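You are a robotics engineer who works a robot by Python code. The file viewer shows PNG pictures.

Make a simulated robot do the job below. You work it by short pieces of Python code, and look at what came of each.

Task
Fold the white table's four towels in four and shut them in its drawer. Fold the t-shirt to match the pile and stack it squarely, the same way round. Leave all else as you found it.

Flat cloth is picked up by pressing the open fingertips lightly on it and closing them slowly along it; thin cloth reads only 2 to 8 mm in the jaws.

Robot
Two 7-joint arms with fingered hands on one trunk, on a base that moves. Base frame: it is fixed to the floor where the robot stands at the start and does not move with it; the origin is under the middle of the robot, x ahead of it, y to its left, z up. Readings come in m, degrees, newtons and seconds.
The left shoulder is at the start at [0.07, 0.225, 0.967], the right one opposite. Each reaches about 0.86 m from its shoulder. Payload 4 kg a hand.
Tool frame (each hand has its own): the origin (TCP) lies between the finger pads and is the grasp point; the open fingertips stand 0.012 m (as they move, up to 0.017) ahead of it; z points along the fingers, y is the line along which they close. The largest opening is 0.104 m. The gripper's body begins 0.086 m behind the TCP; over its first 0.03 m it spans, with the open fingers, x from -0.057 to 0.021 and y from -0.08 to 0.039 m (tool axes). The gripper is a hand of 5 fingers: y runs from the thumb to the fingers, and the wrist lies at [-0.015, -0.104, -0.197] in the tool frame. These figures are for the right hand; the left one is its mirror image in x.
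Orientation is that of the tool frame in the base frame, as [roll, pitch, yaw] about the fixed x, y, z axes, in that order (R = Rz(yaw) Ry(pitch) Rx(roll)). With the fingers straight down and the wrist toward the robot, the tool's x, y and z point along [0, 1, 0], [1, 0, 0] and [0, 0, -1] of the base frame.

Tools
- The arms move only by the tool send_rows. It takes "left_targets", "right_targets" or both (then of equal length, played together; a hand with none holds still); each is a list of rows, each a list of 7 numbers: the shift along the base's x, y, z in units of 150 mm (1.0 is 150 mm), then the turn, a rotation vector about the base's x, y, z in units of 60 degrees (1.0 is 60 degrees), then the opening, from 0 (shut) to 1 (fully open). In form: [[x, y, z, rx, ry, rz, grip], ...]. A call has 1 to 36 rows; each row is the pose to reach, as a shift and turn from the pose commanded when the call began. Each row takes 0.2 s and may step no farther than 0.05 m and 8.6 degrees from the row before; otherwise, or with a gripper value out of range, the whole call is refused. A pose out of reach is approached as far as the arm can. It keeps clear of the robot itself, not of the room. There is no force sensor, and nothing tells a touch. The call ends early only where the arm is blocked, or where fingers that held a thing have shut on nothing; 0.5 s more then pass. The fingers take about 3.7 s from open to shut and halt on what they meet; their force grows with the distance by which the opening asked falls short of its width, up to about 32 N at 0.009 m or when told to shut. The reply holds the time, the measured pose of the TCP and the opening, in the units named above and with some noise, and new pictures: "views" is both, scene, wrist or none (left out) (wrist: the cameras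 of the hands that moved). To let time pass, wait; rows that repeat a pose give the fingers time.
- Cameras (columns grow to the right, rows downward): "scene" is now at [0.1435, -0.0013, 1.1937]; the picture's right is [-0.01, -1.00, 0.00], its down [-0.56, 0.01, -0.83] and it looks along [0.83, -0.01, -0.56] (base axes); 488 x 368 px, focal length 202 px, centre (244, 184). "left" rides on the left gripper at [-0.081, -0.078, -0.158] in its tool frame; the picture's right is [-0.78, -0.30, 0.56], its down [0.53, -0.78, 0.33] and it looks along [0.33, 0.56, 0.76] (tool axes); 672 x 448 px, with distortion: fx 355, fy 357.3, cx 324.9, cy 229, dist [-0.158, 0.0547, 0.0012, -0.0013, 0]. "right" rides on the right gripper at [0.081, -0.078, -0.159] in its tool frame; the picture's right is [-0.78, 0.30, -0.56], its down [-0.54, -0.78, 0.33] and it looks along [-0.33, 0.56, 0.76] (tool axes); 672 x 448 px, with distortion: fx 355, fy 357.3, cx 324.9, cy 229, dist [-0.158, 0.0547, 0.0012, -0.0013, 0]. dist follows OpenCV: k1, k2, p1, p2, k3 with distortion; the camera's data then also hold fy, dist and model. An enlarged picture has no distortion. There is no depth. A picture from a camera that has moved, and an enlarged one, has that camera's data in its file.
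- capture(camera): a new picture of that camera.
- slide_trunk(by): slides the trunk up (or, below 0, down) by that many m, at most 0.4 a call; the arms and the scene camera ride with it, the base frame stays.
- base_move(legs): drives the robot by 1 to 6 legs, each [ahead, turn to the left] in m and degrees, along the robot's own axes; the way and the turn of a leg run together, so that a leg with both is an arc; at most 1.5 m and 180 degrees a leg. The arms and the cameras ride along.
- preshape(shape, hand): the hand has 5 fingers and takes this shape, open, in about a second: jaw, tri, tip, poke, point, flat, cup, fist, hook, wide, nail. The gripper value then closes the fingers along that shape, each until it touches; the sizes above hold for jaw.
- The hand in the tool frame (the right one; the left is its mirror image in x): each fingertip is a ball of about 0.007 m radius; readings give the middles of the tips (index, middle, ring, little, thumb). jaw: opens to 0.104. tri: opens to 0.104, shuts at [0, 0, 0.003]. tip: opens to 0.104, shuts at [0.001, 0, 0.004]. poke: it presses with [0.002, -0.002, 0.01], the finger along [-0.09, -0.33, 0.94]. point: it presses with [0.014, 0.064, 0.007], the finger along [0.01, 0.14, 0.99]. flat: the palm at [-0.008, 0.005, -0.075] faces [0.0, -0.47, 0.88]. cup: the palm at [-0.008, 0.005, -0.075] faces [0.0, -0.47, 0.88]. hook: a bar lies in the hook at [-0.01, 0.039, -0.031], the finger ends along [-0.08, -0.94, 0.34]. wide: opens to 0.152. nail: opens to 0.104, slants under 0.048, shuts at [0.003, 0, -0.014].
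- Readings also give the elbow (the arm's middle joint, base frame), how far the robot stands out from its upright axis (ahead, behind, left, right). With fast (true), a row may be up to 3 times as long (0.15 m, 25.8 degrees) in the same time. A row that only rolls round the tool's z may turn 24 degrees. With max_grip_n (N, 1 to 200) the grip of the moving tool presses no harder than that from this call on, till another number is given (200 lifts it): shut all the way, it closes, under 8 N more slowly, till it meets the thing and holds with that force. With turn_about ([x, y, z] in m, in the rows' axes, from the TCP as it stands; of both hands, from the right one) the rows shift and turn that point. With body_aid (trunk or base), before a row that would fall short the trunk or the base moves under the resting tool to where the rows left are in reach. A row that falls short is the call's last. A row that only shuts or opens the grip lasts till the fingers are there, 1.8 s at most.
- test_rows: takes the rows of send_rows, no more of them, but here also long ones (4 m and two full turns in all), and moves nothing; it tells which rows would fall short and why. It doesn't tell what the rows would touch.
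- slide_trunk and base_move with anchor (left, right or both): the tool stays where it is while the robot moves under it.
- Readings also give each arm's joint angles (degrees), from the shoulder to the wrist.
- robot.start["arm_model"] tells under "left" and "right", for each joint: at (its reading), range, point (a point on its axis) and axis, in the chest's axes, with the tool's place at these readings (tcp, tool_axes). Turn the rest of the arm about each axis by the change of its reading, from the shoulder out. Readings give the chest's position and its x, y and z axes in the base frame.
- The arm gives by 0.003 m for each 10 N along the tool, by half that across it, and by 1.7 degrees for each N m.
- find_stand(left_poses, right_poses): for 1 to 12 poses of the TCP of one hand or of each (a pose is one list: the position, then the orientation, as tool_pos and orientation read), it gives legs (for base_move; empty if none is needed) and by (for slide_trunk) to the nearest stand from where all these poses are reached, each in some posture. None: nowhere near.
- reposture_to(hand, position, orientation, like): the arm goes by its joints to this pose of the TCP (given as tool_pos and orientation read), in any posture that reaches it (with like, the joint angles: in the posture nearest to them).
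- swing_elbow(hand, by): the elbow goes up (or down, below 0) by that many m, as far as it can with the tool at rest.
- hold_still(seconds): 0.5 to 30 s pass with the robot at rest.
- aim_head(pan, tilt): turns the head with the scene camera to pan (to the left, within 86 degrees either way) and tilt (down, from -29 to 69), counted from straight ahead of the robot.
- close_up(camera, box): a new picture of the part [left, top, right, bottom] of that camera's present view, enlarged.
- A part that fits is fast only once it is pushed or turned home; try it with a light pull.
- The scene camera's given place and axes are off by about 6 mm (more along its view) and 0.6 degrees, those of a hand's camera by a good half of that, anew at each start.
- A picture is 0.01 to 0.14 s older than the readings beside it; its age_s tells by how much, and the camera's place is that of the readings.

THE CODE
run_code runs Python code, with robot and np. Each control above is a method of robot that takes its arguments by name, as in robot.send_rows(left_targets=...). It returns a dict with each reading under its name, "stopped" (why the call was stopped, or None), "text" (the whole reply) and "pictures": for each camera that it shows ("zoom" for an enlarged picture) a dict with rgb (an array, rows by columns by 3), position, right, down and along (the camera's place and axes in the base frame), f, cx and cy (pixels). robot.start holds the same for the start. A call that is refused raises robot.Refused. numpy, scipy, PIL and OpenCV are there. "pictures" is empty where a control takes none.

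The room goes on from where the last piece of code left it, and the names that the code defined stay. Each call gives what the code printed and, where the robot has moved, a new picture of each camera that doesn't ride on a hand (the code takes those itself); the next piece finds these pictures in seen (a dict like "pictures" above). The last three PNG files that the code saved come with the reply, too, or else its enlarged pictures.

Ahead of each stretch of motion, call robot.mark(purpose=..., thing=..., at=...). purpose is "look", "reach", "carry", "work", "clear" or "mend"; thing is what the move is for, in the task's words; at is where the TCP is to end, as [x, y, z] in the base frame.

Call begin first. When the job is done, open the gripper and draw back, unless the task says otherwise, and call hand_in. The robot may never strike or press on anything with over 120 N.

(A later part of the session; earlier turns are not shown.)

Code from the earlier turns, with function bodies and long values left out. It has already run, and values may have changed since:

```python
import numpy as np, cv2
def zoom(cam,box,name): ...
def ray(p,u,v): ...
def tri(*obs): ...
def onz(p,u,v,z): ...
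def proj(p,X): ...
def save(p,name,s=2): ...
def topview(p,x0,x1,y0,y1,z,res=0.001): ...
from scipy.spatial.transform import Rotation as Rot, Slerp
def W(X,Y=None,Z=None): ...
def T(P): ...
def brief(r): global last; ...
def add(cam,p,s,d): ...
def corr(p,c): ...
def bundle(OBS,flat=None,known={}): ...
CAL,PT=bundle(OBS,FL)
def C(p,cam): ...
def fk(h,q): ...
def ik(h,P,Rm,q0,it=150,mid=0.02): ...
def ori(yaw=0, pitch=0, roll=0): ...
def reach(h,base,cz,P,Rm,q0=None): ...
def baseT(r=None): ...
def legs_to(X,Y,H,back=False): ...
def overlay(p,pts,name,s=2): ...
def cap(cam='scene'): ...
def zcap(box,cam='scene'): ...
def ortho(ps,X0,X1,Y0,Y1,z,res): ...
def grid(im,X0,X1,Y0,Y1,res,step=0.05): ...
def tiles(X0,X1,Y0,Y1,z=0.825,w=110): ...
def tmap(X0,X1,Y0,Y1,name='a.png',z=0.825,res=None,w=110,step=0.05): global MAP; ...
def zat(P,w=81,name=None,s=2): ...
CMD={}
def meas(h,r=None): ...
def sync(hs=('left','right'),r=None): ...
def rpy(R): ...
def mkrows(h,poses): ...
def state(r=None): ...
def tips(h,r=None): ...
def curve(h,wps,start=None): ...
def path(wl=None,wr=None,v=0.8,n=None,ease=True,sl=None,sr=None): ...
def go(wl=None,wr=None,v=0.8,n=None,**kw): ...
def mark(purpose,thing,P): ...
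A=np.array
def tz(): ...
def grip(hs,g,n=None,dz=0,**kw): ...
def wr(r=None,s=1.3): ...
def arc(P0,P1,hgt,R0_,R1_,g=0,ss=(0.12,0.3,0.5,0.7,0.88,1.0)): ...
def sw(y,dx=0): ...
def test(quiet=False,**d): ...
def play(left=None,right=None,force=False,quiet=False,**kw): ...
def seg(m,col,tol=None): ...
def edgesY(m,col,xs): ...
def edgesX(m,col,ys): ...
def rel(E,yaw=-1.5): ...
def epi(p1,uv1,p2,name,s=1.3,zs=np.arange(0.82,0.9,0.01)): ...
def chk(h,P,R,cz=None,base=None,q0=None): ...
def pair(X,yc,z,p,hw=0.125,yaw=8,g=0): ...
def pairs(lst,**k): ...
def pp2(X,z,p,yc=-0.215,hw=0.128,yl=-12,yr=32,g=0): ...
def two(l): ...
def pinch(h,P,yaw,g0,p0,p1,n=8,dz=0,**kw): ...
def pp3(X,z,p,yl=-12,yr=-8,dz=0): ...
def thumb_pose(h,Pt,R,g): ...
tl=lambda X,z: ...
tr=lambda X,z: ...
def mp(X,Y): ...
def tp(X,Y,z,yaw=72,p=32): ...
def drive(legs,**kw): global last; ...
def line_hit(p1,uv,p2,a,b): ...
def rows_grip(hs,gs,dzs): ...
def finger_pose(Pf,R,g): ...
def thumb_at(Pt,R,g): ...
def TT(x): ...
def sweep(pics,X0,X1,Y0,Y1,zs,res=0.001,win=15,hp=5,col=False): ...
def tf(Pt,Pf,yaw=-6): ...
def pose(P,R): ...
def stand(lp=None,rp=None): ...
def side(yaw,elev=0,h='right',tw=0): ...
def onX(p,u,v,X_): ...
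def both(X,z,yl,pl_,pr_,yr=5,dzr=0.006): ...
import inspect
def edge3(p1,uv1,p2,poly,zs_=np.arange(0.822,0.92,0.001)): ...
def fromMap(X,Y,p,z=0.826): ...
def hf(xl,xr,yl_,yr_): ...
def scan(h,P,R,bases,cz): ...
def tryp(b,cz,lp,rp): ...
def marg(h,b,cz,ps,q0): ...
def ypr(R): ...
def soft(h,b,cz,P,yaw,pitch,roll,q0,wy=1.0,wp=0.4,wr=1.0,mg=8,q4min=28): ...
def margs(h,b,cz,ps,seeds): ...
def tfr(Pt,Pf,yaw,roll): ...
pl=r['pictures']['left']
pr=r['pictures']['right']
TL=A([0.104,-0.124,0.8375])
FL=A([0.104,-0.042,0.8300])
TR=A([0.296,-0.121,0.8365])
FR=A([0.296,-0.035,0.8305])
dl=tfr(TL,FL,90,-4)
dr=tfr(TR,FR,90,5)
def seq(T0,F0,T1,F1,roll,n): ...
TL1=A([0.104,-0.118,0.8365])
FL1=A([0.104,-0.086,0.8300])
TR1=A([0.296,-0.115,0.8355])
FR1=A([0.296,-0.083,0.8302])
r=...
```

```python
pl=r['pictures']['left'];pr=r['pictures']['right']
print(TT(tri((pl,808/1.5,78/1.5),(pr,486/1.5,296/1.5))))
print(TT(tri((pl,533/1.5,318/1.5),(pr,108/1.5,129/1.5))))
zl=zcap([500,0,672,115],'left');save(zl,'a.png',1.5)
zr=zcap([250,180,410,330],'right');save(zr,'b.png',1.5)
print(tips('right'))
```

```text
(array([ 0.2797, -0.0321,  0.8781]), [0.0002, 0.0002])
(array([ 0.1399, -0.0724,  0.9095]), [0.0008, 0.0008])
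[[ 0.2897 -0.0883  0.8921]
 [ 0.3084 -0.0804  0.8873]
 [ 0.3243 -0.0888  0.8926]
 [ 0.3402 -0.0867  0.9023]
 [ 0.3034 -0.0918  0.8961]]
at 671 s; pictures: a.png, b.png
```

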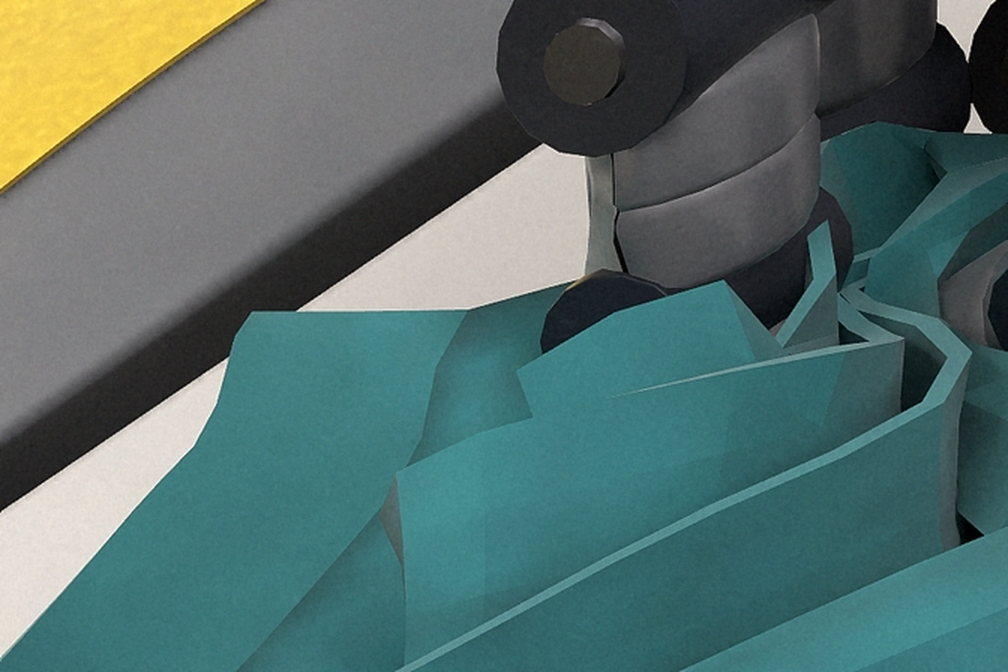

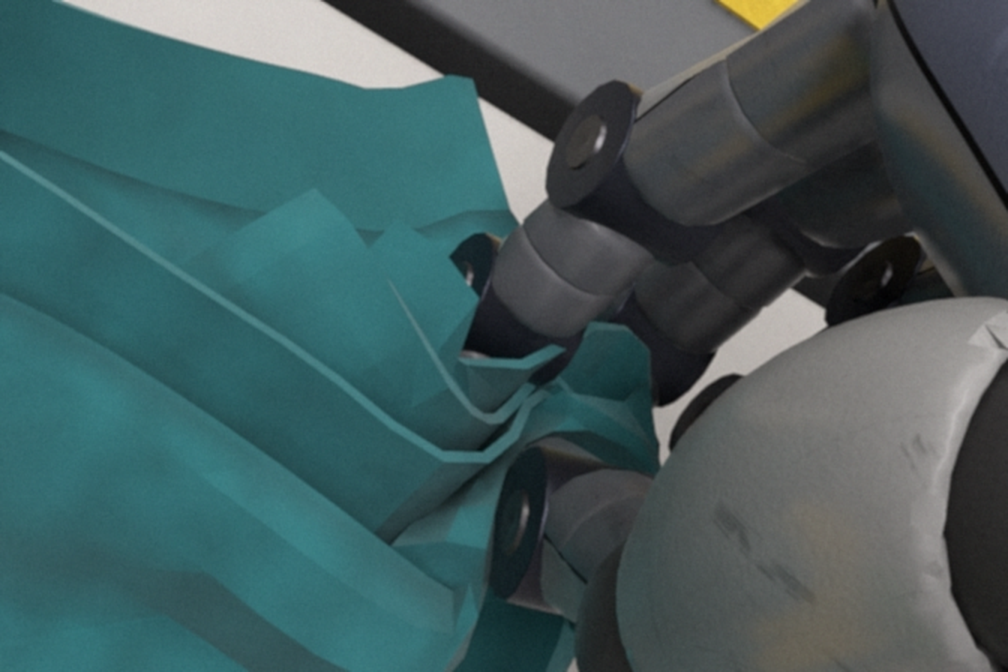

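```python
wl=[(A([0.104,-0.125,1.0]),ori(82,4,-6),0),(A([0.104,-0.16,1.16]),ori(74,18,-6),0)]
wr_=[(A([0.297,-0.122,1.0]),ori(90,4,6),0),(A([0.297,-0.157,1.16]),ori(90,18,6),0)]
q=None
for w in wl: q=chk('left',w[0],w[1],q0=q)
r=go(wl=wl,wr=wr_,v=0.45,views='wrist')
save(r['pictures']['left'],'a.png',1.5);save(r['pictures']['right'],'b.png',1.5)
zs=zat([0.2,-0.17,1.0],w=230,name='c.png',s=2)
```

```text
left [ 0.104 -0.125  1.   ] e 0.0 [  87.  -12.  -86.   88.   48. -111.  117.] [-0.19 -0.04  1.16]
left [ 0.104 -0.16   1.16 ] e 0.0 [ 113.  -15.  -83.   90.   59. -113.  113.] [-0.19 -0.08  1.3 ]
left [ 0.1042 -0.16    1.16  ] err mm [ 0.2 -0.   0. ] deg 0.4 w 0.0043 elb [-0.2  -0.1   1.35] q [123, -15, -91, 90, 72, -103, 118]
right [ 0.2977 -0.1571  1.1599] err mm [ 0.7 -0.1 -0.1] deg 0.1 w 0.0046 elb [ 0.27 -0.58  1.17] q [78, 73, -50, 97, 104, -65, -8]
t 674.0 cz 1.1782 stopped None
at 676 s; pictures: scene, a.png, b.png, c.png
```

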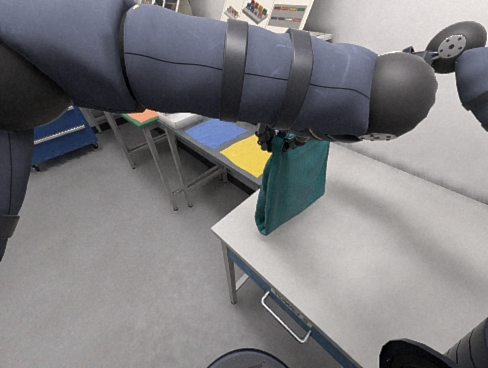

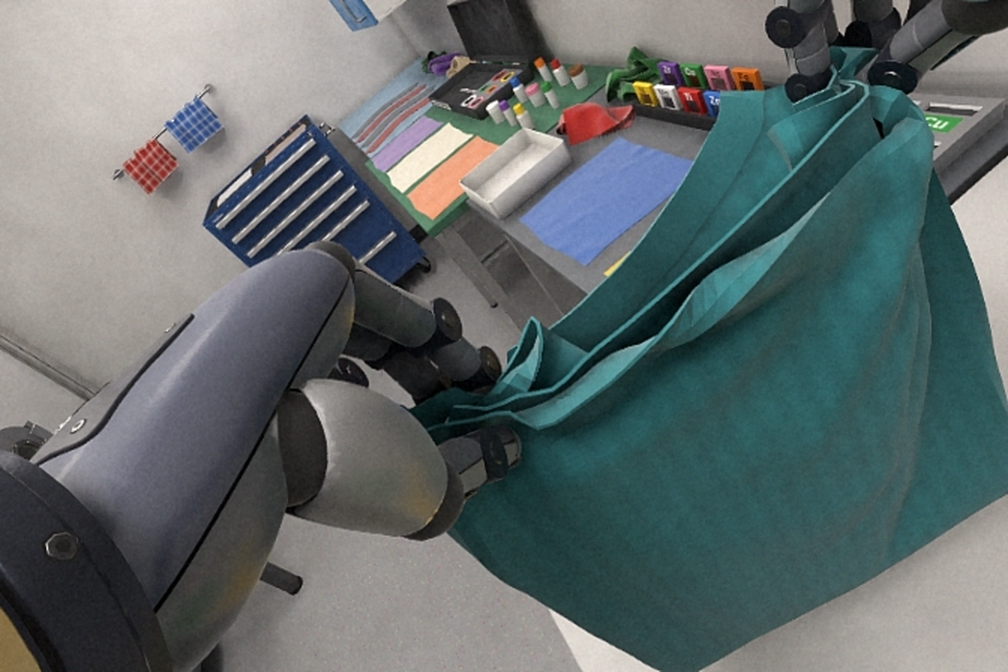

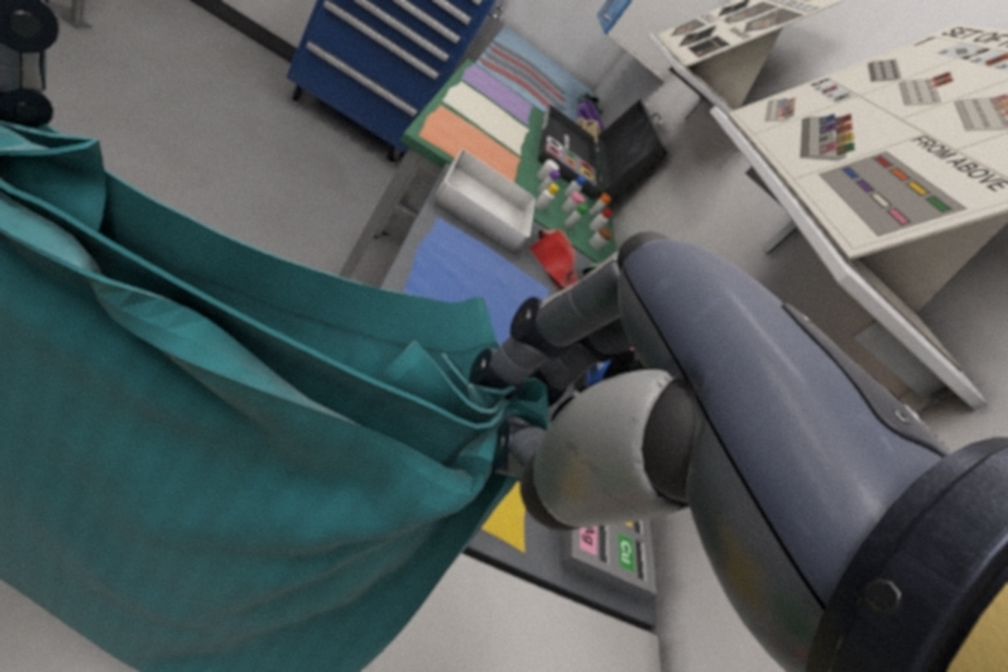

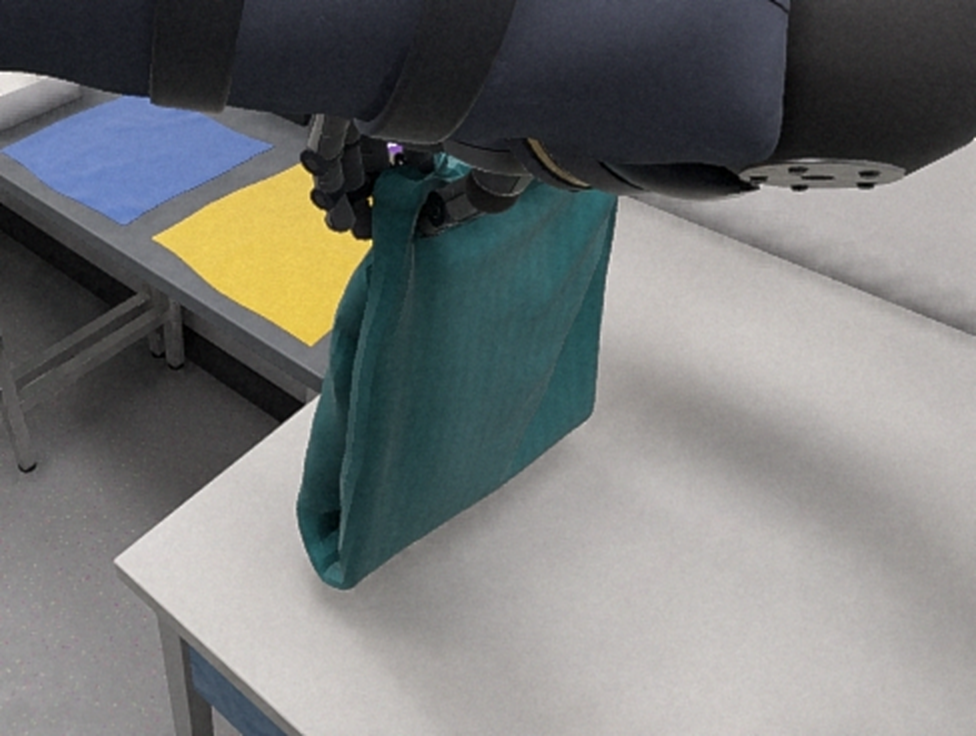

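```python
pl=r['pictures']['left']
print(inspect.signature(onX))
for (u,v),X in (((343,588),0.072),((592,417),0.33)):
    print(onX(zs,u/2,v/2,X))
def pair(C,ang,dl=0,dr=0,pl_=30,pr_=30,sp=0.194,rl=-6,rr=6):
    """hands about the centre C; ang: direction the print faces"""
    t=A([-np.sin(np.radians(ang)),np.cos(np.radians(ang)),0])*sp/2
    return (A(C)+t,ori(ang+dl,pl_,rl),0),(A(C)-t,ori(ang+dr,pr_,rr),0)
way=[pair([0.185,-0.135,1.19],70,-10,0,22,22),pair([0.16,-0.08,1.205],45,-2,0,28,28),pair([0.13,-0.03,1.21],17,8,2,32,32)]
ql=qr=None
for a,b_ in way:
    ql=chk('left',a[0],a[1],q0=ql);qr=chk('right',b_[0],b_[1],q0=qr)
pp=path([w[0] for w in way],[w[1] for w in way],v=0.6)
print(len(pp['left']),np.round([np.linalg.norm(a[0]-b_[0]) for a,b_ in zip(pp['left'],pp['right'])],3))
print(test(**pp))
```

```text
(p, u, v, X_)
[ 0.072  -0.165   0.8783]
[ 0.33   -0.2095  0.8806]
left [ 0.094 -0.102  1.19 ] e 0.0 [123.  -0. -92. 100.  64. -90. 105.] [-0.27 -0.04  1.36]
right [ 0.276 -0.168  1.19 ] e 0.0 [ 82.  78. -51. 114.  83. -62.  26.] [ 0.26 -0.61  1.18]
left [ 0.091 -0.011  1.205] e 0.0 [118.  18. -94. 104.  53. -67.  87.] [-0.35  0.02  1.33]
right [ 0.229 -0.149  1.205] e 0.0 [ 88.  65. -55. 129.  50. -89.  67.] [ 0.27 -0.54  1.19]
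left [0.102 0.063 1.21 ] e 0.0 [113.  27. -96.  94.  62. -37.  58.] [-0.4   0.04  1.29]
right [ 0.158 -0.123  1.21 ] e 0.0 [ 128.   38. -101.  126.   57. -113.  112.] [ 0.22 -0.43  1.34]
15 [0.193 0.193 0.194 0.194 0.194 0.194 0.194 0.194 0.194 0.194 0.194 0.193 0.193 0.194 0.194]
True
at 676 s; pictures: scene
```

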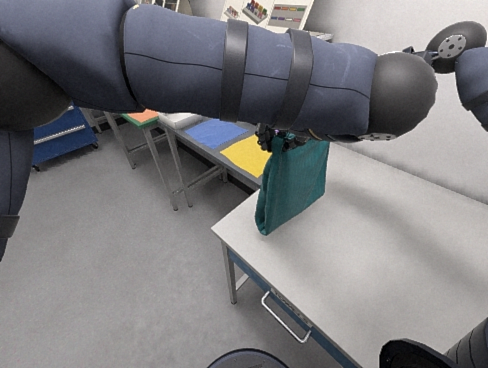

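```python
way=[pair([0.185,-0.135,1.185],70,-10,0,22,22),pair([0.168,-0.08,1.197],47,-2,0,28,28),pair([0.155,-0.025,1.20],25,6,2,32,32)]
r=go([w[0] for w in way],[w[1] for w in way],v=0.6)
b=baseT();hd=np.degrees(np.arctan2(-0.52-b[1],-0.055-b[0]));print(b,hd)
r=drive([[0,hd-b[2]]]);state()
r=robot.aim_head(pan=-40,tilt=58);last=r
save(r['pictures']['scene'],'a.png',2)
```

```text
left [0.1137 0.0635 1.1998] err mm [-0.3  0.6 -0.2] deg 0.1 w 0.0034 elb [-0.38  0.04  1.3 ] q [113, 24, -97, 94, 54, -43, 70]
right [ 0.1968 -0.1128  1.1994] err mm [ 0.8  0.1 -0.6] deg 0.1 w 0.0046 elb [ 0.26 -0.42  1.21] q [95, 45, -67, 127, 34, -115, 84]
t 678.8 cz 1.1782 stopped None
[-0.2841 -0.4445 57.2   ] -18.248587731615995
base [ -0.2815  -0.4469 -20.6   ] stopped None
left [ 0.2976 -0.7221  1.2003] err mm [0. 0. 0.] deg 0.0 w 0.0032 elb [ 0.17 -0.25  1.3 ] q [113, 24, -97, 94, 53, -43, 70]
right [ 0.1433 -0.8399  1.1994] err mm [0. 0. 0.] deg 0.0 w 0.0046 elb [-0.14 -0.97  1.21] q [95, 45, -67, 127, 34, -116, 84]
t 682.8 cz 1.1783 stopped None
at 685 s; pictures: scene, a.png
```

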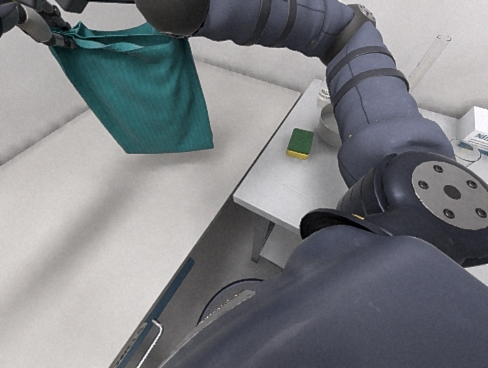

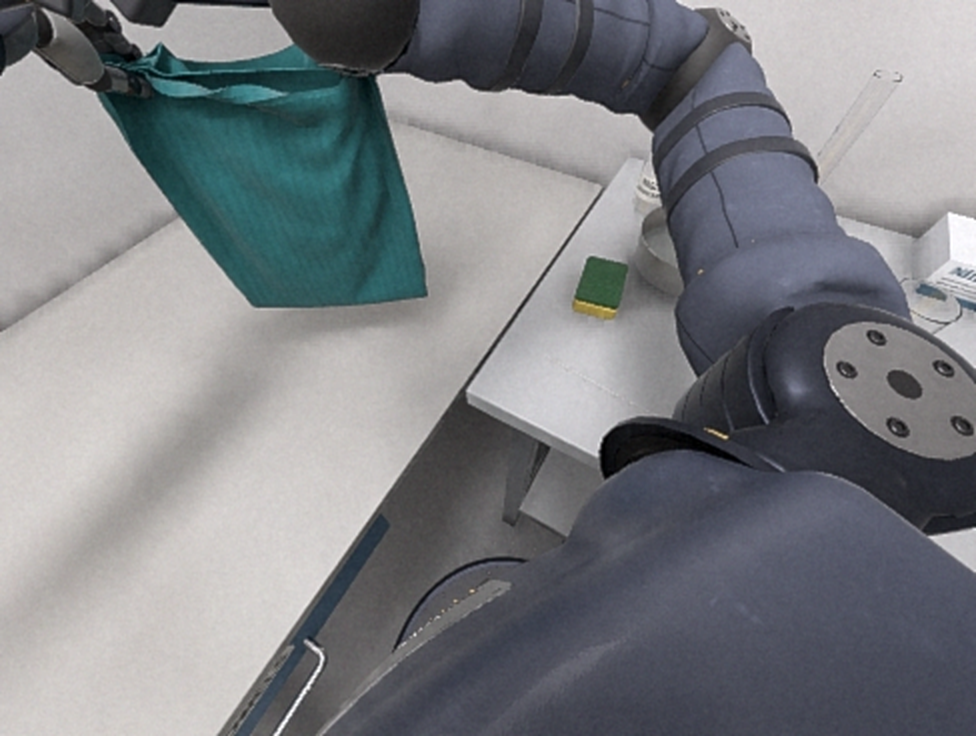

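```python
ps=r['pictures']['scene']
for nm,(u,v),z in [('leg foot',(510,524),0),('leg foot2',(503,518),0),('shelf',(520,508),0.15),('bench corner',(468,392),0.90),('bench edge',(600,458),0.90),('sponge',(595,315),0.9),('pan',(645,275),0.9),('bottle',(648,212),0.9),('glass',(935,325),0.9),('box',(940,300),0.9),('base rim',(500,558),0.267)]:
    print(nm,T(onz(ps,u/2,v/2,z)))
for z in (1.1,1.2,1.3): print('cyl top',T(onz(ps,885/2,75/2,z)))
for z in (0.95,1.0,1.05,1.1): print('cyl low',T(onz(ps,822/2,168/2,z)))
z_=zcap([225,200,305,290]);save(z_,'a.png',1.5)
z2=zcap([300,10,488,170]);save(z2,'b.png',1.5)
```

```text
leg foot [-0.1302 -0.7902  0.    ]
leg foot2 [-0.1018 -0.7954  0.    ]
shelf [-0.1424 -0.8149  0.15  ]
bench corner [-0.0495 -0.7348  0.9   ]
bench edge [-0.2346 -0.7357  0.9   ]
sponge [-0.1472 -0.9408  0.9   ]
pan [-0.1864 -1.0579  0.9   ]
bottle [-0.1417 -1.2135  0.9   ]
glass [-0.5895 -1.1699  0.9   ]
box [-0.597  -1.2299  0.9   ]
base rim [-0.1597 -0.655   0.267 ]
cyl top [-0.3688 -1.3899  1.1   ]
cyl top [-0.3061 -1.0695  1.2   ]
cyl top [-0.2435 -0.7492  1.3   ]
cyl low [-0.3794 -1.4116  0.95  ]
cyl low [-0.358 -1.306  1.   ]
cyl low [-0.3366 -1.2004  1.05  ]
cyl low [-0.3151 -1.0948  1.1   ]
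at 685 s; pictures: a.png, b.png
```

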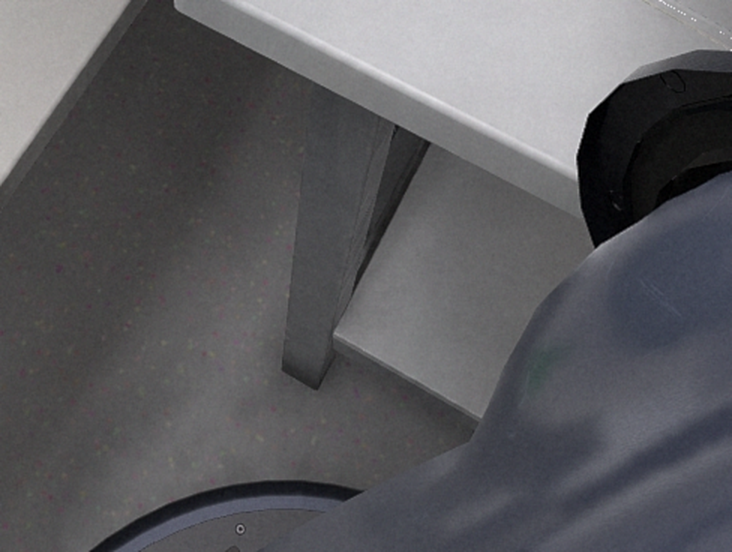

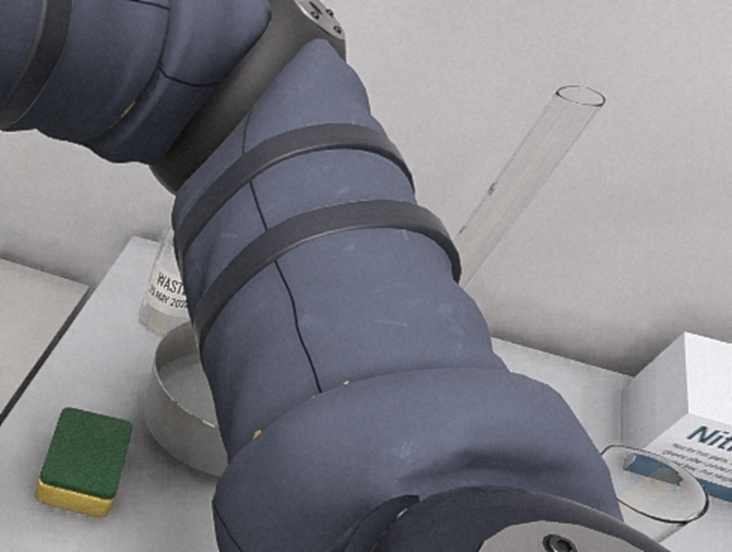

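```python
b=baseT();Rb=Rot.from_euler('z',b[2],degrees=True)
C=Rb.apply([0.62,0.06,0])+[b[0],b[1],1.20]
a,b_=pair(C,b[2]-33,8,6,38,38)
r=go([a],[b_],v=0.6)
b=baseT();d=A([-0.066,-0.506])-b[:2];hd=np.degrees(np.arctan2(d[1],d[0]));print(b,hd,np.linalg.norm(d))
r=drive([[0,hd-b[2]],[np.linalg.norm(d),0],[0,-24]]);state()
r=robot.aim_head(pan=-5,tilt=38);last=r
save(r['pictures']['scene'],'a.png',2)
```

```text
left [ 0.3977 -0.5519  1.1998] err mm [-0.3 -0.6 -0.2] deg 0.2 w 0.0031 elb [ 0.14 -0.1   1.26] q [113, 50, -103, 98, 64, -24, 48]
right [ 0.2414 -0.6667  1.1998] err mm [-0.5 -0.3 -0.2] deg 0.4 w 0.0044 elb [-0.04 -0.82  1.33] q [118, 12, -98, 107, 46, -109, 111]
t 686.7 cz 1.1791 stopped None
[ -0.2815  -0.4469 -20.6   ] -15.334993258771911 0.22346348671484104
base [ -0.0907  -0.4956 -15.4   ] stopped stopped in leg 2: the robot was blocked (the scanner: something stands in the base's way); the commanded pose is now the measured one
left [ 0.6004 -0.5378  1.1997] err mm [0. 0. 0.] deg 0.0 w 0.0031 elb [ 0.3  -0.12  1.26] q [113, 50, -103, 98, 64, -24, 48]
right [ 0.456  -0.6675  1.2001] err mm [0. 0. 0.] deg 0.0 w 0.0044 elb [ 0.19 -0.85  1.33] q [118, 12, -98, 107, 46, -109, 111]
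t 693.4 cz 1.1791 stopped stopped in leg 2: the robot was blocked (the scanner: something stands in the base's way); the commanded pose is now the measured one
at 695 s; pictures: scene, a.png
```

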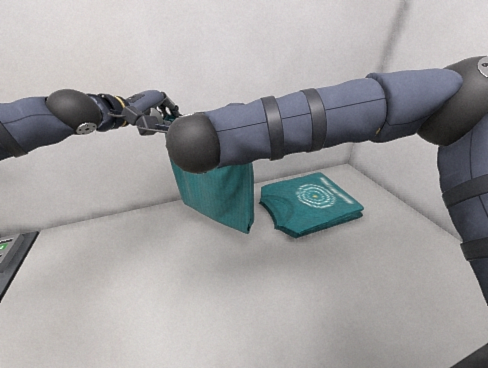

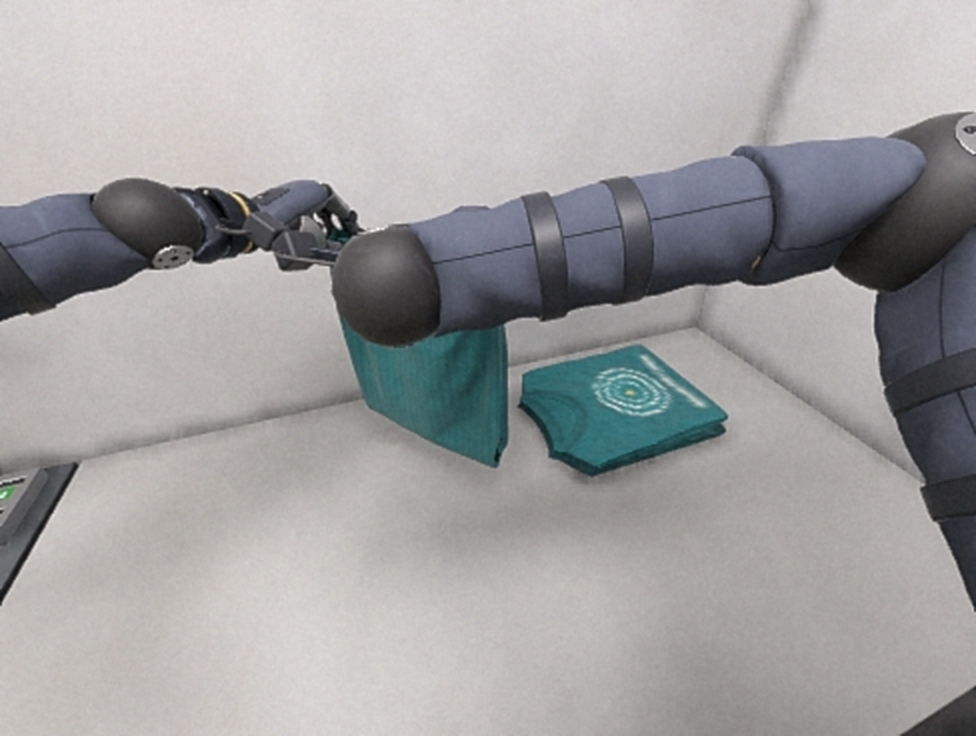

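```python
print(last['text'][-900:])
def tw(R): return round(np.degrees(np.arccos(abs(R[0,0]))))
for bx in (-0.0907,-0.07):
  for H in (-45,-52,-58):
    bb=[bx,-0.4956,H];cz=1.18;print(bb)
    ql=A([80,30,-42,35,108,-37,-53.]);qr=A([85,-10,-90,45,10,-80,95.])
    for (Y,z),pt in [((-0.96,1.17),45),((-1.06,1.17),50),((-1.05,1.07),45),((-0.86,0.89),22)]:
        ql,e,o,el=soft('left',bb,cz,A([0.64,Y,z]),-90,pt,-6,ql,mg=5,q4min=22);qr,e2,o2,el2=soft('right',bb,cz,A([0.447,Y,z]),-90,pt,6,qr,mg=5,q4min=22)
        print('  ',Y,z,'L',round(e,3),o,tw(ori(*o)),' R',round(e2,3),o2,tw(ori(*o2)),qr.round(0))
```

```text
.0053, 0.0128, 0.0055], [0.0101, 0.0095, 0.0024], [0.0277, 0.004, 0.0001], [0.0423, 0.006, -0.0115], [-0.0048, -0.0024, 0.0009]]
left_joint angles: [113.4, 50.3, -102.6, 97.9, 64.3, -24.5, 47.5]
left_elbow: [0.93, 0.247, 1.265]
right_tool_pos: [1.2326, -0.2359, 1.2001]
right_orientation: [141.8, -4.6, 68.3]
right_gripper_width: 0.0044
right_shape: jaw
right_fingertips: [[0.0071, 0.005, 0.0012], [-0.0139, 0.0179, 0.0062], [-0.028, 0.0084, 0.0013], [-0.0425, 0.0081, -0.0125], [-0.0101, 0.0045, -0.0029]]
right_joint angles: [118.5, 11.5, -98.5, 106.8, 45.7, -109.2, 110.8]
right_elbow: [1.029, -0.489, 1.333]
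trunk travel left (down, up): [-0.674, 0.266]
robot x, y, heading: [0.6595, -0.2273, 1.2]
stands out: [0.71, 0.27, 0.54, 0.33]
chest position: [0.6636, -0.2266, 1.1791]
chest axes: [[0.9996, 0.0267, -0.0004], [-0.0267, 0.9996, -0.0001], [0.0004, 0.0001, 1.0]]
head pan, tilt: [-4.9, 38.0]
[-0.0907, -0.4956, -45]
   -0.96 1.17 L 0.0 [-85.  51.  -2.] 4  R 0.0 [-88.  45.   8.] 10 [  97.  -18.  -90.   46.   13. -102.   94.]
   -1.06 1.17 L 0.001 [-71.  60.  11.] 29  R 0.0 [-90.  50.   6.] 6 [ 95. -18. -94.  30.  10. -88.  92.]
   -1.05 1.07 L 0.001 [-71.  53.  11.] 29  R 0.0 [-90.  45.   6.] 6 [ 86. -18. -95.  30.   9. -88.  99.]
   -0.86 0.89 L 0.0 [-87.  24.  -3.] 3  R 0.0 [-86.  11.  11.] 12 [ 74. -18. -90.  49.  26. -92. 114.]
[-0.0907, -0.4956, -52]
   -0.96 1.17 L 0.0 [-89.  47.  -5.] 4  R 0.0 [-81.  45.  14.] 21 [ 97. -18. -90.  55.  13. -91.  98.]
   -1.06 1.17 L 0.0 [-79.  58.   4.] 15  R 0.0 [-84.  52.  12.] 17 [ 93. -18. -90.  38.   3. -79.  95.]
   -1.05 1.07 L 0.0 [-79.  51.   4.] 14  R 0.0 [-84.  44.  12.] 17 [ 85. -18. -90.  39.   4. -78. 100.]
   -0.86 0.89 L 0.0 [-90.  22.  -6.] 6  R 0.0 [-80.   5.  19.] 22 [ 73. -18. -90.  54.  28. -79. 113.]
[-0.0907, -0.4956, -58]
   -0.96 1.17 L 0.0 [-90.  45.  -6.] 6  R 0.0 [-75.  47.  19.] 32 [ 96. -18. -90.  60.  10. -80. 101.]
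   -1.06 1.17 L 0.0 [-83.  56.  -0.] 7  R 0.0 [-78.  54.  17.] 28 [ 92. -18. -90.  44.   0. -68. 100.]
   -1.05 1.07 L 0.0 [-83.  49.  -0.] 7  R 0.0 [-77.  45.  18.] 29 [ 83. -18. -90.  44.   0. -67. 103.]
   -0.86 0.89 L 0.0 [-90.  22.  -6.] 6  R 0.0 [-72.  13.  27.] 35 [ 68. -18. -90.  60.  14. -67. 113.]
[-0.07, -0.4956, -45]
   -0.96 1.17 L 0.0 [-88.  48.  -4.] 3  R 0.0 [-90.  45.   6.] 6 [  94.  -16.  -86.   51.    8. -108.   91.]
   -1.06 1.17 L 0.0 [-76.  59.   6.] 19  R 0.0 [-90.  50.   6.] 6 [ 93. -10. -89.  44.   5. -95.  91.]
   -1.05 1.07 L 0.0 [-76.  52.   6.] 19  R 0.0 [-90.  45.   6.] 6 [ 85. -11. -90.  44.   4. -95.  98.]
   -0.86 0.89 L 0.0 [-90.  22.  -6.] 6  R 0.0 [-88.  16.   8.] 9 [ 72. -18. -90.  52.  21. -99. 114.]
[-0.07, -0.4956, -52]
   -0.96 1.17 L 0.0 [-90.  45.  -6.] 6  R 0.0 [-84.  44.  11.] 16 [ 97. -18. -90.  56.  15. -97.  97.]
   -1.06 1.17 L 0.0 [-82.  56.   1.] 9  R 0.0 [-87.  51.   9.] 11 [ 94. -18. -90.  39.   5. -85.  93.]
   -1.05 1.07 L 0.0 [-83.  50.   1.] 8  R 0.0 [-87.  44.   9.] 11 [ 85. -18. -90.  40.   4. -85.  99.]
   -0.86 0.89 L 0.0 [-90.  22.  -6.] 6  R 0.0 [-83.   6.  15.] 17 [ 74. -18. -90.  56.  29. -86. 114.]
[-0.07, -0.4956, -58]
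   -0.96 1.17 L 0.0 [-90.  45.  -6.] 6  R 0.0 [-78.  45.  17.] 27 [ 97. -18. -90.  61.  14. -87. 100.]
   -1.06 1.17 L 0.0 [-86.  54.  -3.] 2  R 0.0 [-81.  52.  14.] 22 [ 93. -18. -90.  46.   2. -75.  97.]
   -1.05 1.07 L 0.0 [-86.  47.  -3.] 3  R 0.0 [-81.  44.  14.] 21 [ 84. -18. -90.  46.   2. -75. 101.]
   -0.86 0.89 L 0.0 [-90.  22.  -6.] 6  R 0.0 [-76.   7.  24.] 29 [ 70. -18. -90.  61.  22. -75. 113.]
at 695 s; pictures: none, as the robot has not moved
```

```python
r=drive([[0,-34]]);state()
wl=[(A([0.64,-0.955,1.185]),ori(-85,48,-3),0)]
wr_=[(A([0.447,-0.96,1.185]),ori(-80,45,12),0)]
r=go(wl,wr_,v=0.6,views='wrist')
save(r['pictures']['left'],'a.png',1.5);save(r['pictures']['right'],'b.png',1.5)
r=robot.aim_head(pan=8,tilt=32);last=r
save(r['pictures']['scene'],'c.png',2)
```

```text
base [ -0.0841  -0.498  -49.2   ] stopped None
left [ 0.4578 -0.9174  1.1996] err mm [0. 0. 0.] deg 0.0 w 0.0031 elb [ 0.45 -0.4   1.26] q [113, 50, -102, 98, 64, -25, 48]
right [ 0.2658 -0.9435  1.1999] err mm [0. 0. 0.] deg 0.0 w 0.0042 elb [-0.06 -0.95  1.33] q [118, 12, -98, 107, 46, -109, 111]
t 697.5 cz 1.1791 stopped None
left [ 0.6403 -0.9541  1.1856] err mm [0.3 0.9 0.6] deg 0.2 w 0.003 elb [ 0.44 -0.51  1.17] q [87, 32, -61, 38, 132, -41, -60]
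right [ 0.4472 -0.9596  1.185 ] err mm [0.2 0.4 0. ] deg 0.4 w 0.0042 elb [ 0.06 -0.87  1.24] q [102, -14, -94, 59, 20, -94, 99]
t 700.2 cz 1.1793 stopped None
at 702 s; pictures: scene, a.png, b.png, c.png
```

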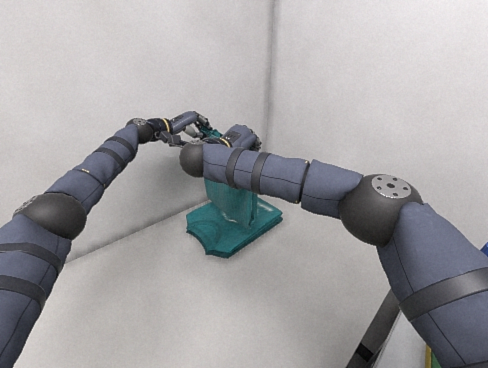

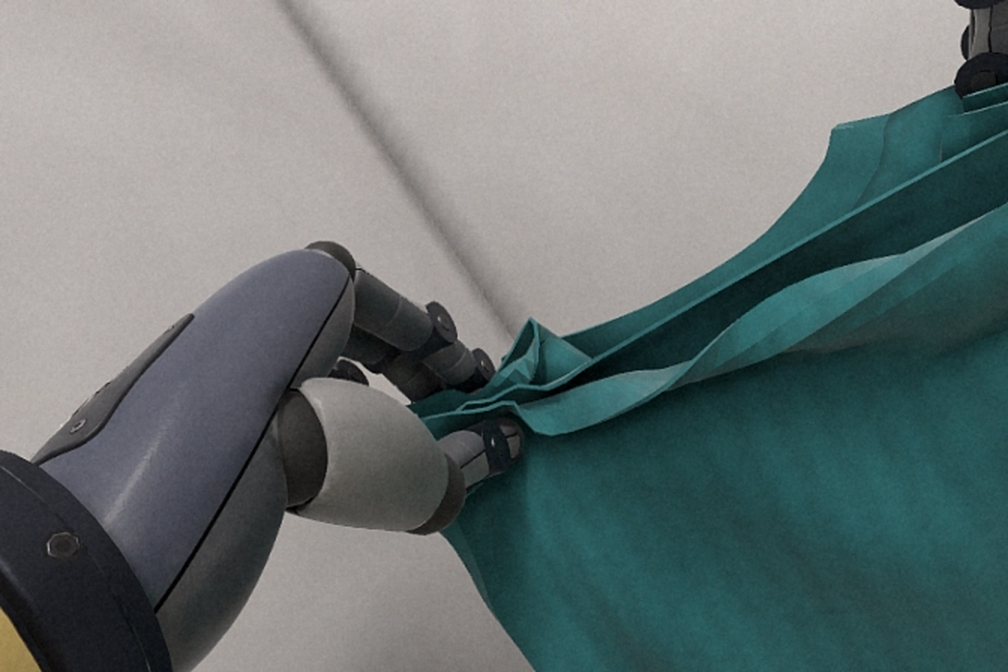

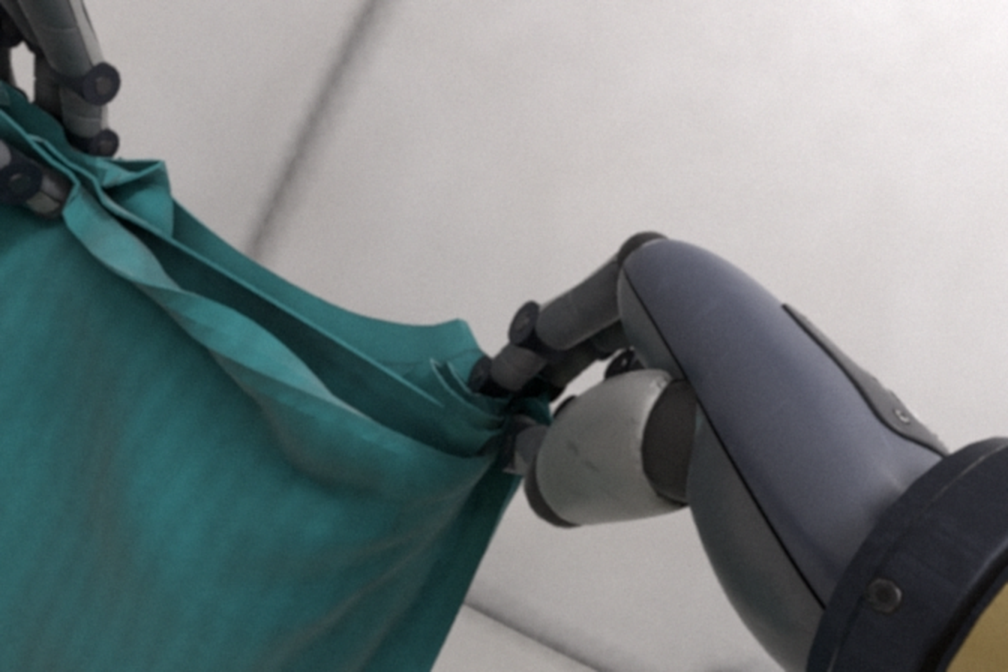

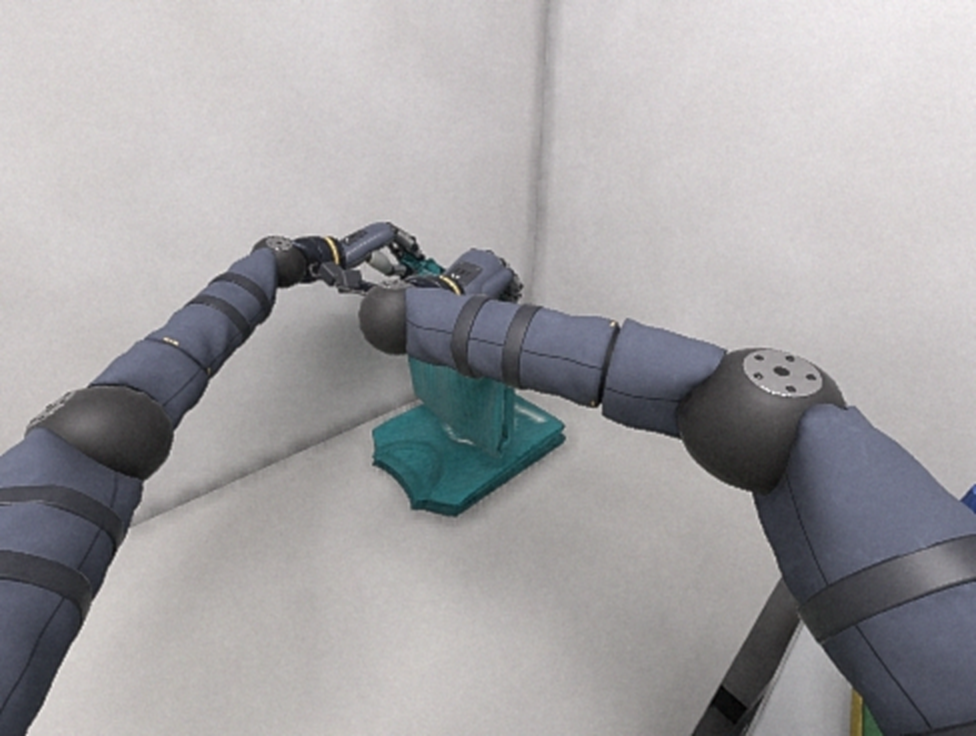

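```python
zs=zat([0.53,-0.98,0.9],w=110,name='a.png',s=2)
for P in ([0.685,-0.835,0.86],[0.41,-0.853,0.86],[0.428,-1.16,0.86],[0.695,-1.15,0.86],[0.42,-0.96,0.905],[0.678,-0.955,0.905]):
    print(P,np.round(A(proj(zs,W(P))[0])*2))
print(T(zs['position']))
```

```text
Traceback (most recent call last):
  File "code277", line 1, in <module>
    zs=zat([0.53,-0.98,0.9],w=110,name='a.png',s=2)
  File "code12", line 36, in zat
    sc=cap();u,v=proj(sc,W(P))[0];h=w*368/488
  File "code12", line 2, in cap
    def cap(cam='scene'): return C(robot.capture(camera=cam)['pictures'][cam],cam)
                                 ~^^^^^^^^^^^^^^^^^^^^^^^^^^^^^^^^^^^^^^^^^^^^^^^^
TypeError: 'numpy.ndarray' object is not callable
at 702 s; pictures: none, as the robot has not moved
```

```python
import gc
def C(p,cam): return corr(p,CAL[cam])
zs=zat([0.53,-0.98,0.9],w=110,name='a.png',s=2)
for P in ([0.685,-0.835,0.86],[0.41,-0.853,0.86],[0.428,-1.16,0.86],[0.695,-1.15,0.86],[0.42,-0.96,0.905],[0.678,-0.955,0.905]):
    print(P,np.round(A(proj(zs,W(P))[0])*2))
print(T(zs['position']))
```

```text
[0.685, -0.835, 0.86] [ 49. 402.]
[0.41, -0.853, 0.86] [422. 738.]
[0.428, -1.16, 0.86] [914. 384.]
[0.695, -1.15, 0.86] [545. 165.]
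[0.42, -0.96, 0.905] [617. 509.]
[0.678, -0.955, 0.905] [264. 238.]
[ 0.0197 -0.5946  1.411 ]
at 702 s; pictures: a.png
```

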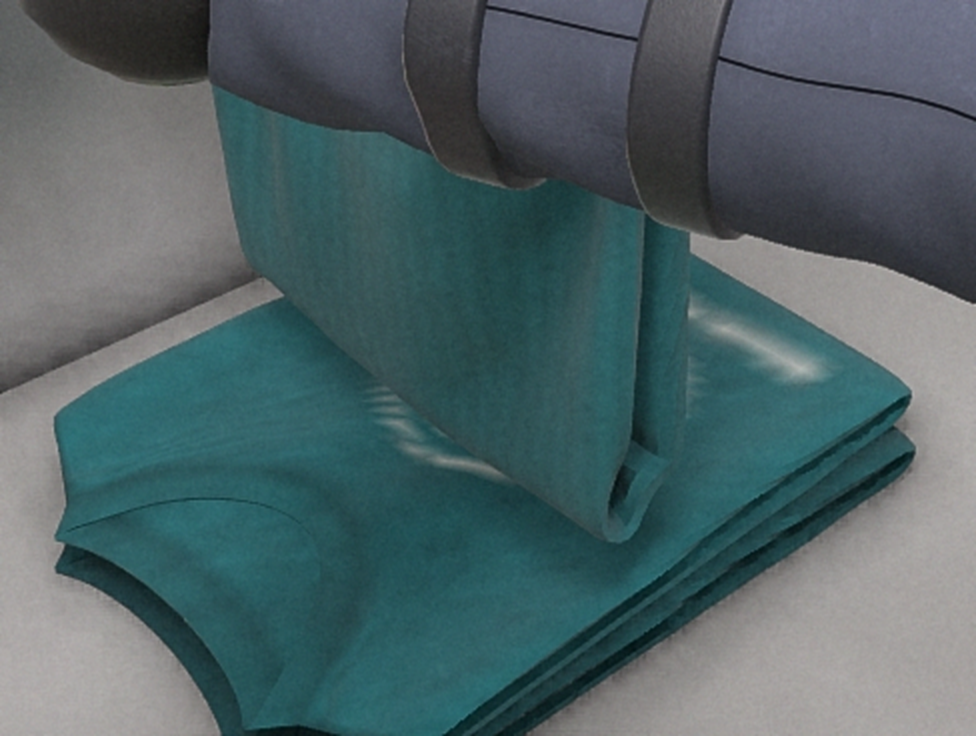

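```python
bb=baseT();cz=last['chest position'][2]
print(T(onz(zs,618/2,541/2,0.89)),onX(zs,618/2,541/2,0.42),onX(zs,258/2,275/2,0.678))
L0=CMD['left'][0];R0_=CMD['right'][0]
off=[(-0.048,0),(-0.096,0),(-0.097,-0.048),(-0.095,-0.096),(-0.09,-0.125)]
ql=A(last['left_joint angles'],float);qr=A(last['right_joint angles'],float)
for dy,dz in off:
    ql,e,o,el=soft('left',bb,cz,L0+[0,dy,dz],-90,52,-6,ql,mg=5,q4min=25);qr,e2,o2,el2=soft('right',bb,cz,R0_+[0,dy,dz],-88,48,6,qr,mg=8,q4min=25)
    print(dy,dz,'L',round(e,3),o,ql.round(0),' R',round(e2,3),o2,qr.round(0))
OL=[(-81,52,0),(-76,56,5),(-76,54,5),(-76,51,5),(-76,48,5)]
OR=[(-81,48,12),(-81,50,12),(-81,48,12),(-80,45,13),(-79,42,14)]
SW=dict(left=[(L0+[0,dy,dz],ori(*o),0) for (dy,dz),o in zip(off,OL)],right=[(R0_+[0,dy,dz],ori(*o),0) for (dy,dz),o in zip(off,OR)])
print(test(**SW))
```

```text
[ 0.4177 -0.9589  0.89  ] [ 0.42   -0.9611  0.887 ] [ 0.678  -0.9492  0.8849]
-0.048 0 L 0.0 [-85.  56.  -2.] [ 85.  23. -53.  25. 139. -39. -78.]  R 0.0 [-84.  49.  10.] [ 97. -15. -90.  50.  10. -92.  94.]
-0.096 0 L 0.0 [-79.  59.   4.] [ 85.  17. -56.  25. 144. -23. -85.]  R 0.0 [-85.  49.   9.] [ 96. -15. -90.  41.   9. -85.  92.]
-0.097 -0.048 L 0.0 [-79.  57.   4.] [ 81.  17. -57.  25. 147. -22. -89.]  R 0.0 [-85.  48.   9.] [ 91. -15. -90.  41.   5. -86.  95.]
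-0.095 -0.096 L 0.0 [-78.  54.   5.] [ 78.  17. -57.  25. 149. -21. -92.]  R 0.0 [-85.  47.   9.] [ 86. -15. -90.  41.   2. -85.  98.]
-0.09 -0.125 L 0.0 [-78.  53.   5.] [ 76.  17. -58.  25. 151. -21. -95.]  R 0.0 [-85.  47.   9.] [ 83. -15. -90.  42.  -0. -85. 100.]
True
at 702 s; pictures: scene
```

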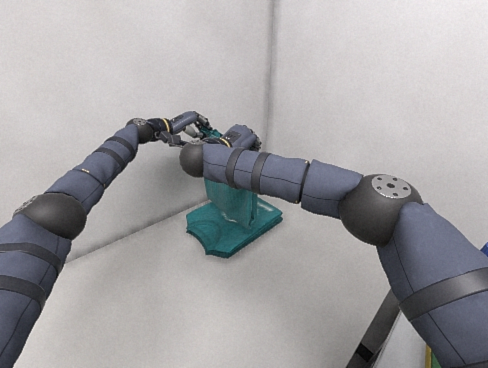

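```python
mark('carry','t-shirt onto the pile',SW['right'][-1][0])
t0=last['time']
r=play(**SW)
print(last['time']-t0)
zs=zat([0.53,-1.03,0.88],w=110,name='a.png',s=2)
```

```text
Traceback (most recent call last):
  File "code282", line 3, in <module>
    r=play(**SW)
  File "code25", line 14, in play
    r=_play(left,right,quiet=quiet,**kw)
  File "code13", line 24, in play
    r=robot.send_rows(**a,**kw);last=r
Refused: row 2 steps farther than a row can; nothing moved
at 702 s; pictures: scene
```

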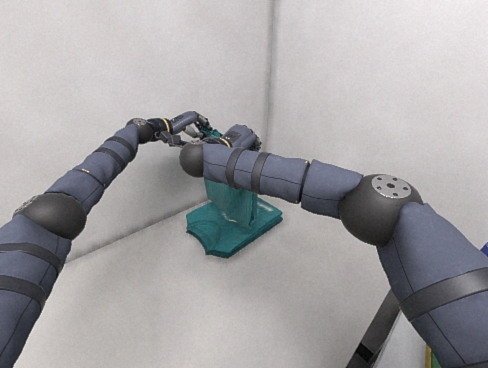

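```python
OL=[(-82,53,0),(-79,57,3),(-78,55,4),(-78,53,4),(-77,50,5)]
SW['left']=[(L0+[0,dy,dz],ori(*o),0) for (dy,dz),o in zip(off,OL)]
for h in SW:
    Rs=Rot.from_matrix([CMD[h][1]]+[w[1] for w in SW[h]]);print(np.degrees((Rs[1:]*Rs[:-1].inv()).magnitude()).round(1))
t0=last['time']
r=play(**SW)
print(last['time']-t0)
zs=zat([0.53,-1.03,0.88],w=110,name='a.png',s=2)
```

```text
[7.5 7.  2.8 2.  3.5]
[3.2 2.  2.  3.5 3.5]
left [ 0.6399 -1.0434  1.0599] err mm [-0.1  1.6 -0.1] deg 0.4 w 0.003 elb [ 0.39 -0.59  1.11] q [75, 16, -51, 26, 131, -20, -82]
right [ 0.4482 -1.0483  1.0603] err mm [1.2 1.7 0.3] deg 0.3 w 0.004 elb [ 0.04 -0.91  1.15] q [85, -6, -92, 56, 6, -79, 103]
t 703.6 cz 1.1795 stopped None
1.5
at 704 s; pictures: scene, a.png
```

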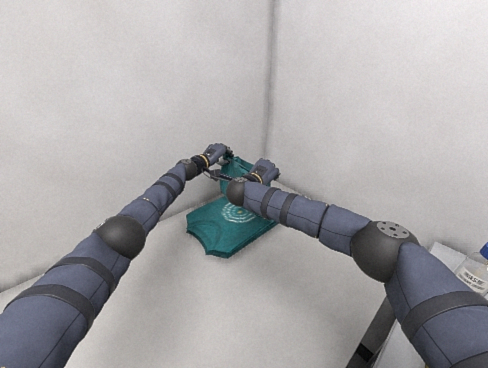

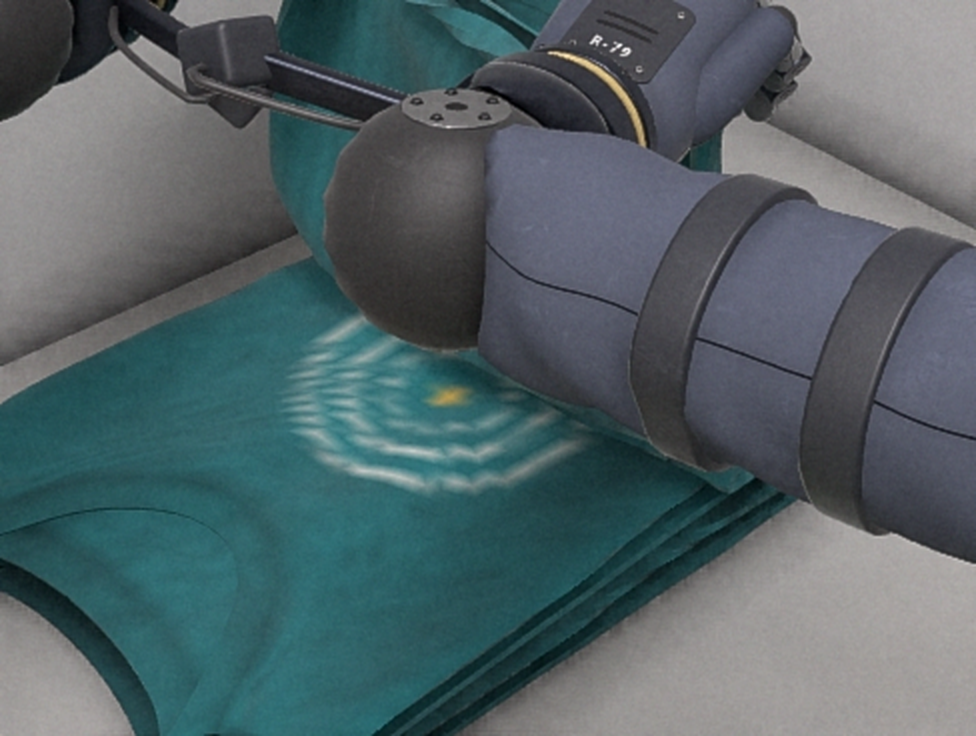

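```python
pl=cap('left');pr=cap('right');save(pl,'a.png',1.5);save(pr,'b.png',1.5)
for P in ([0.428,-1.16,0.86],[0.695,-1.15,0.86]):
    print(P,np.round(A(proj(pl,W(P))[0])*1.5),np.round(A(proj(pr,W(P))[0])*1.5),np.round(A(proj(zs,W(P))[0])*2))
```

```text
[0.428, -1.16, 0.86] [1603.  508.] [403. 630.] [831. 393.]
[0.695, -1.15, 0.86] [701. 623.] [ 77. 439.] [462. 175.]
at 704 s; pictures: a.png, b.png
```

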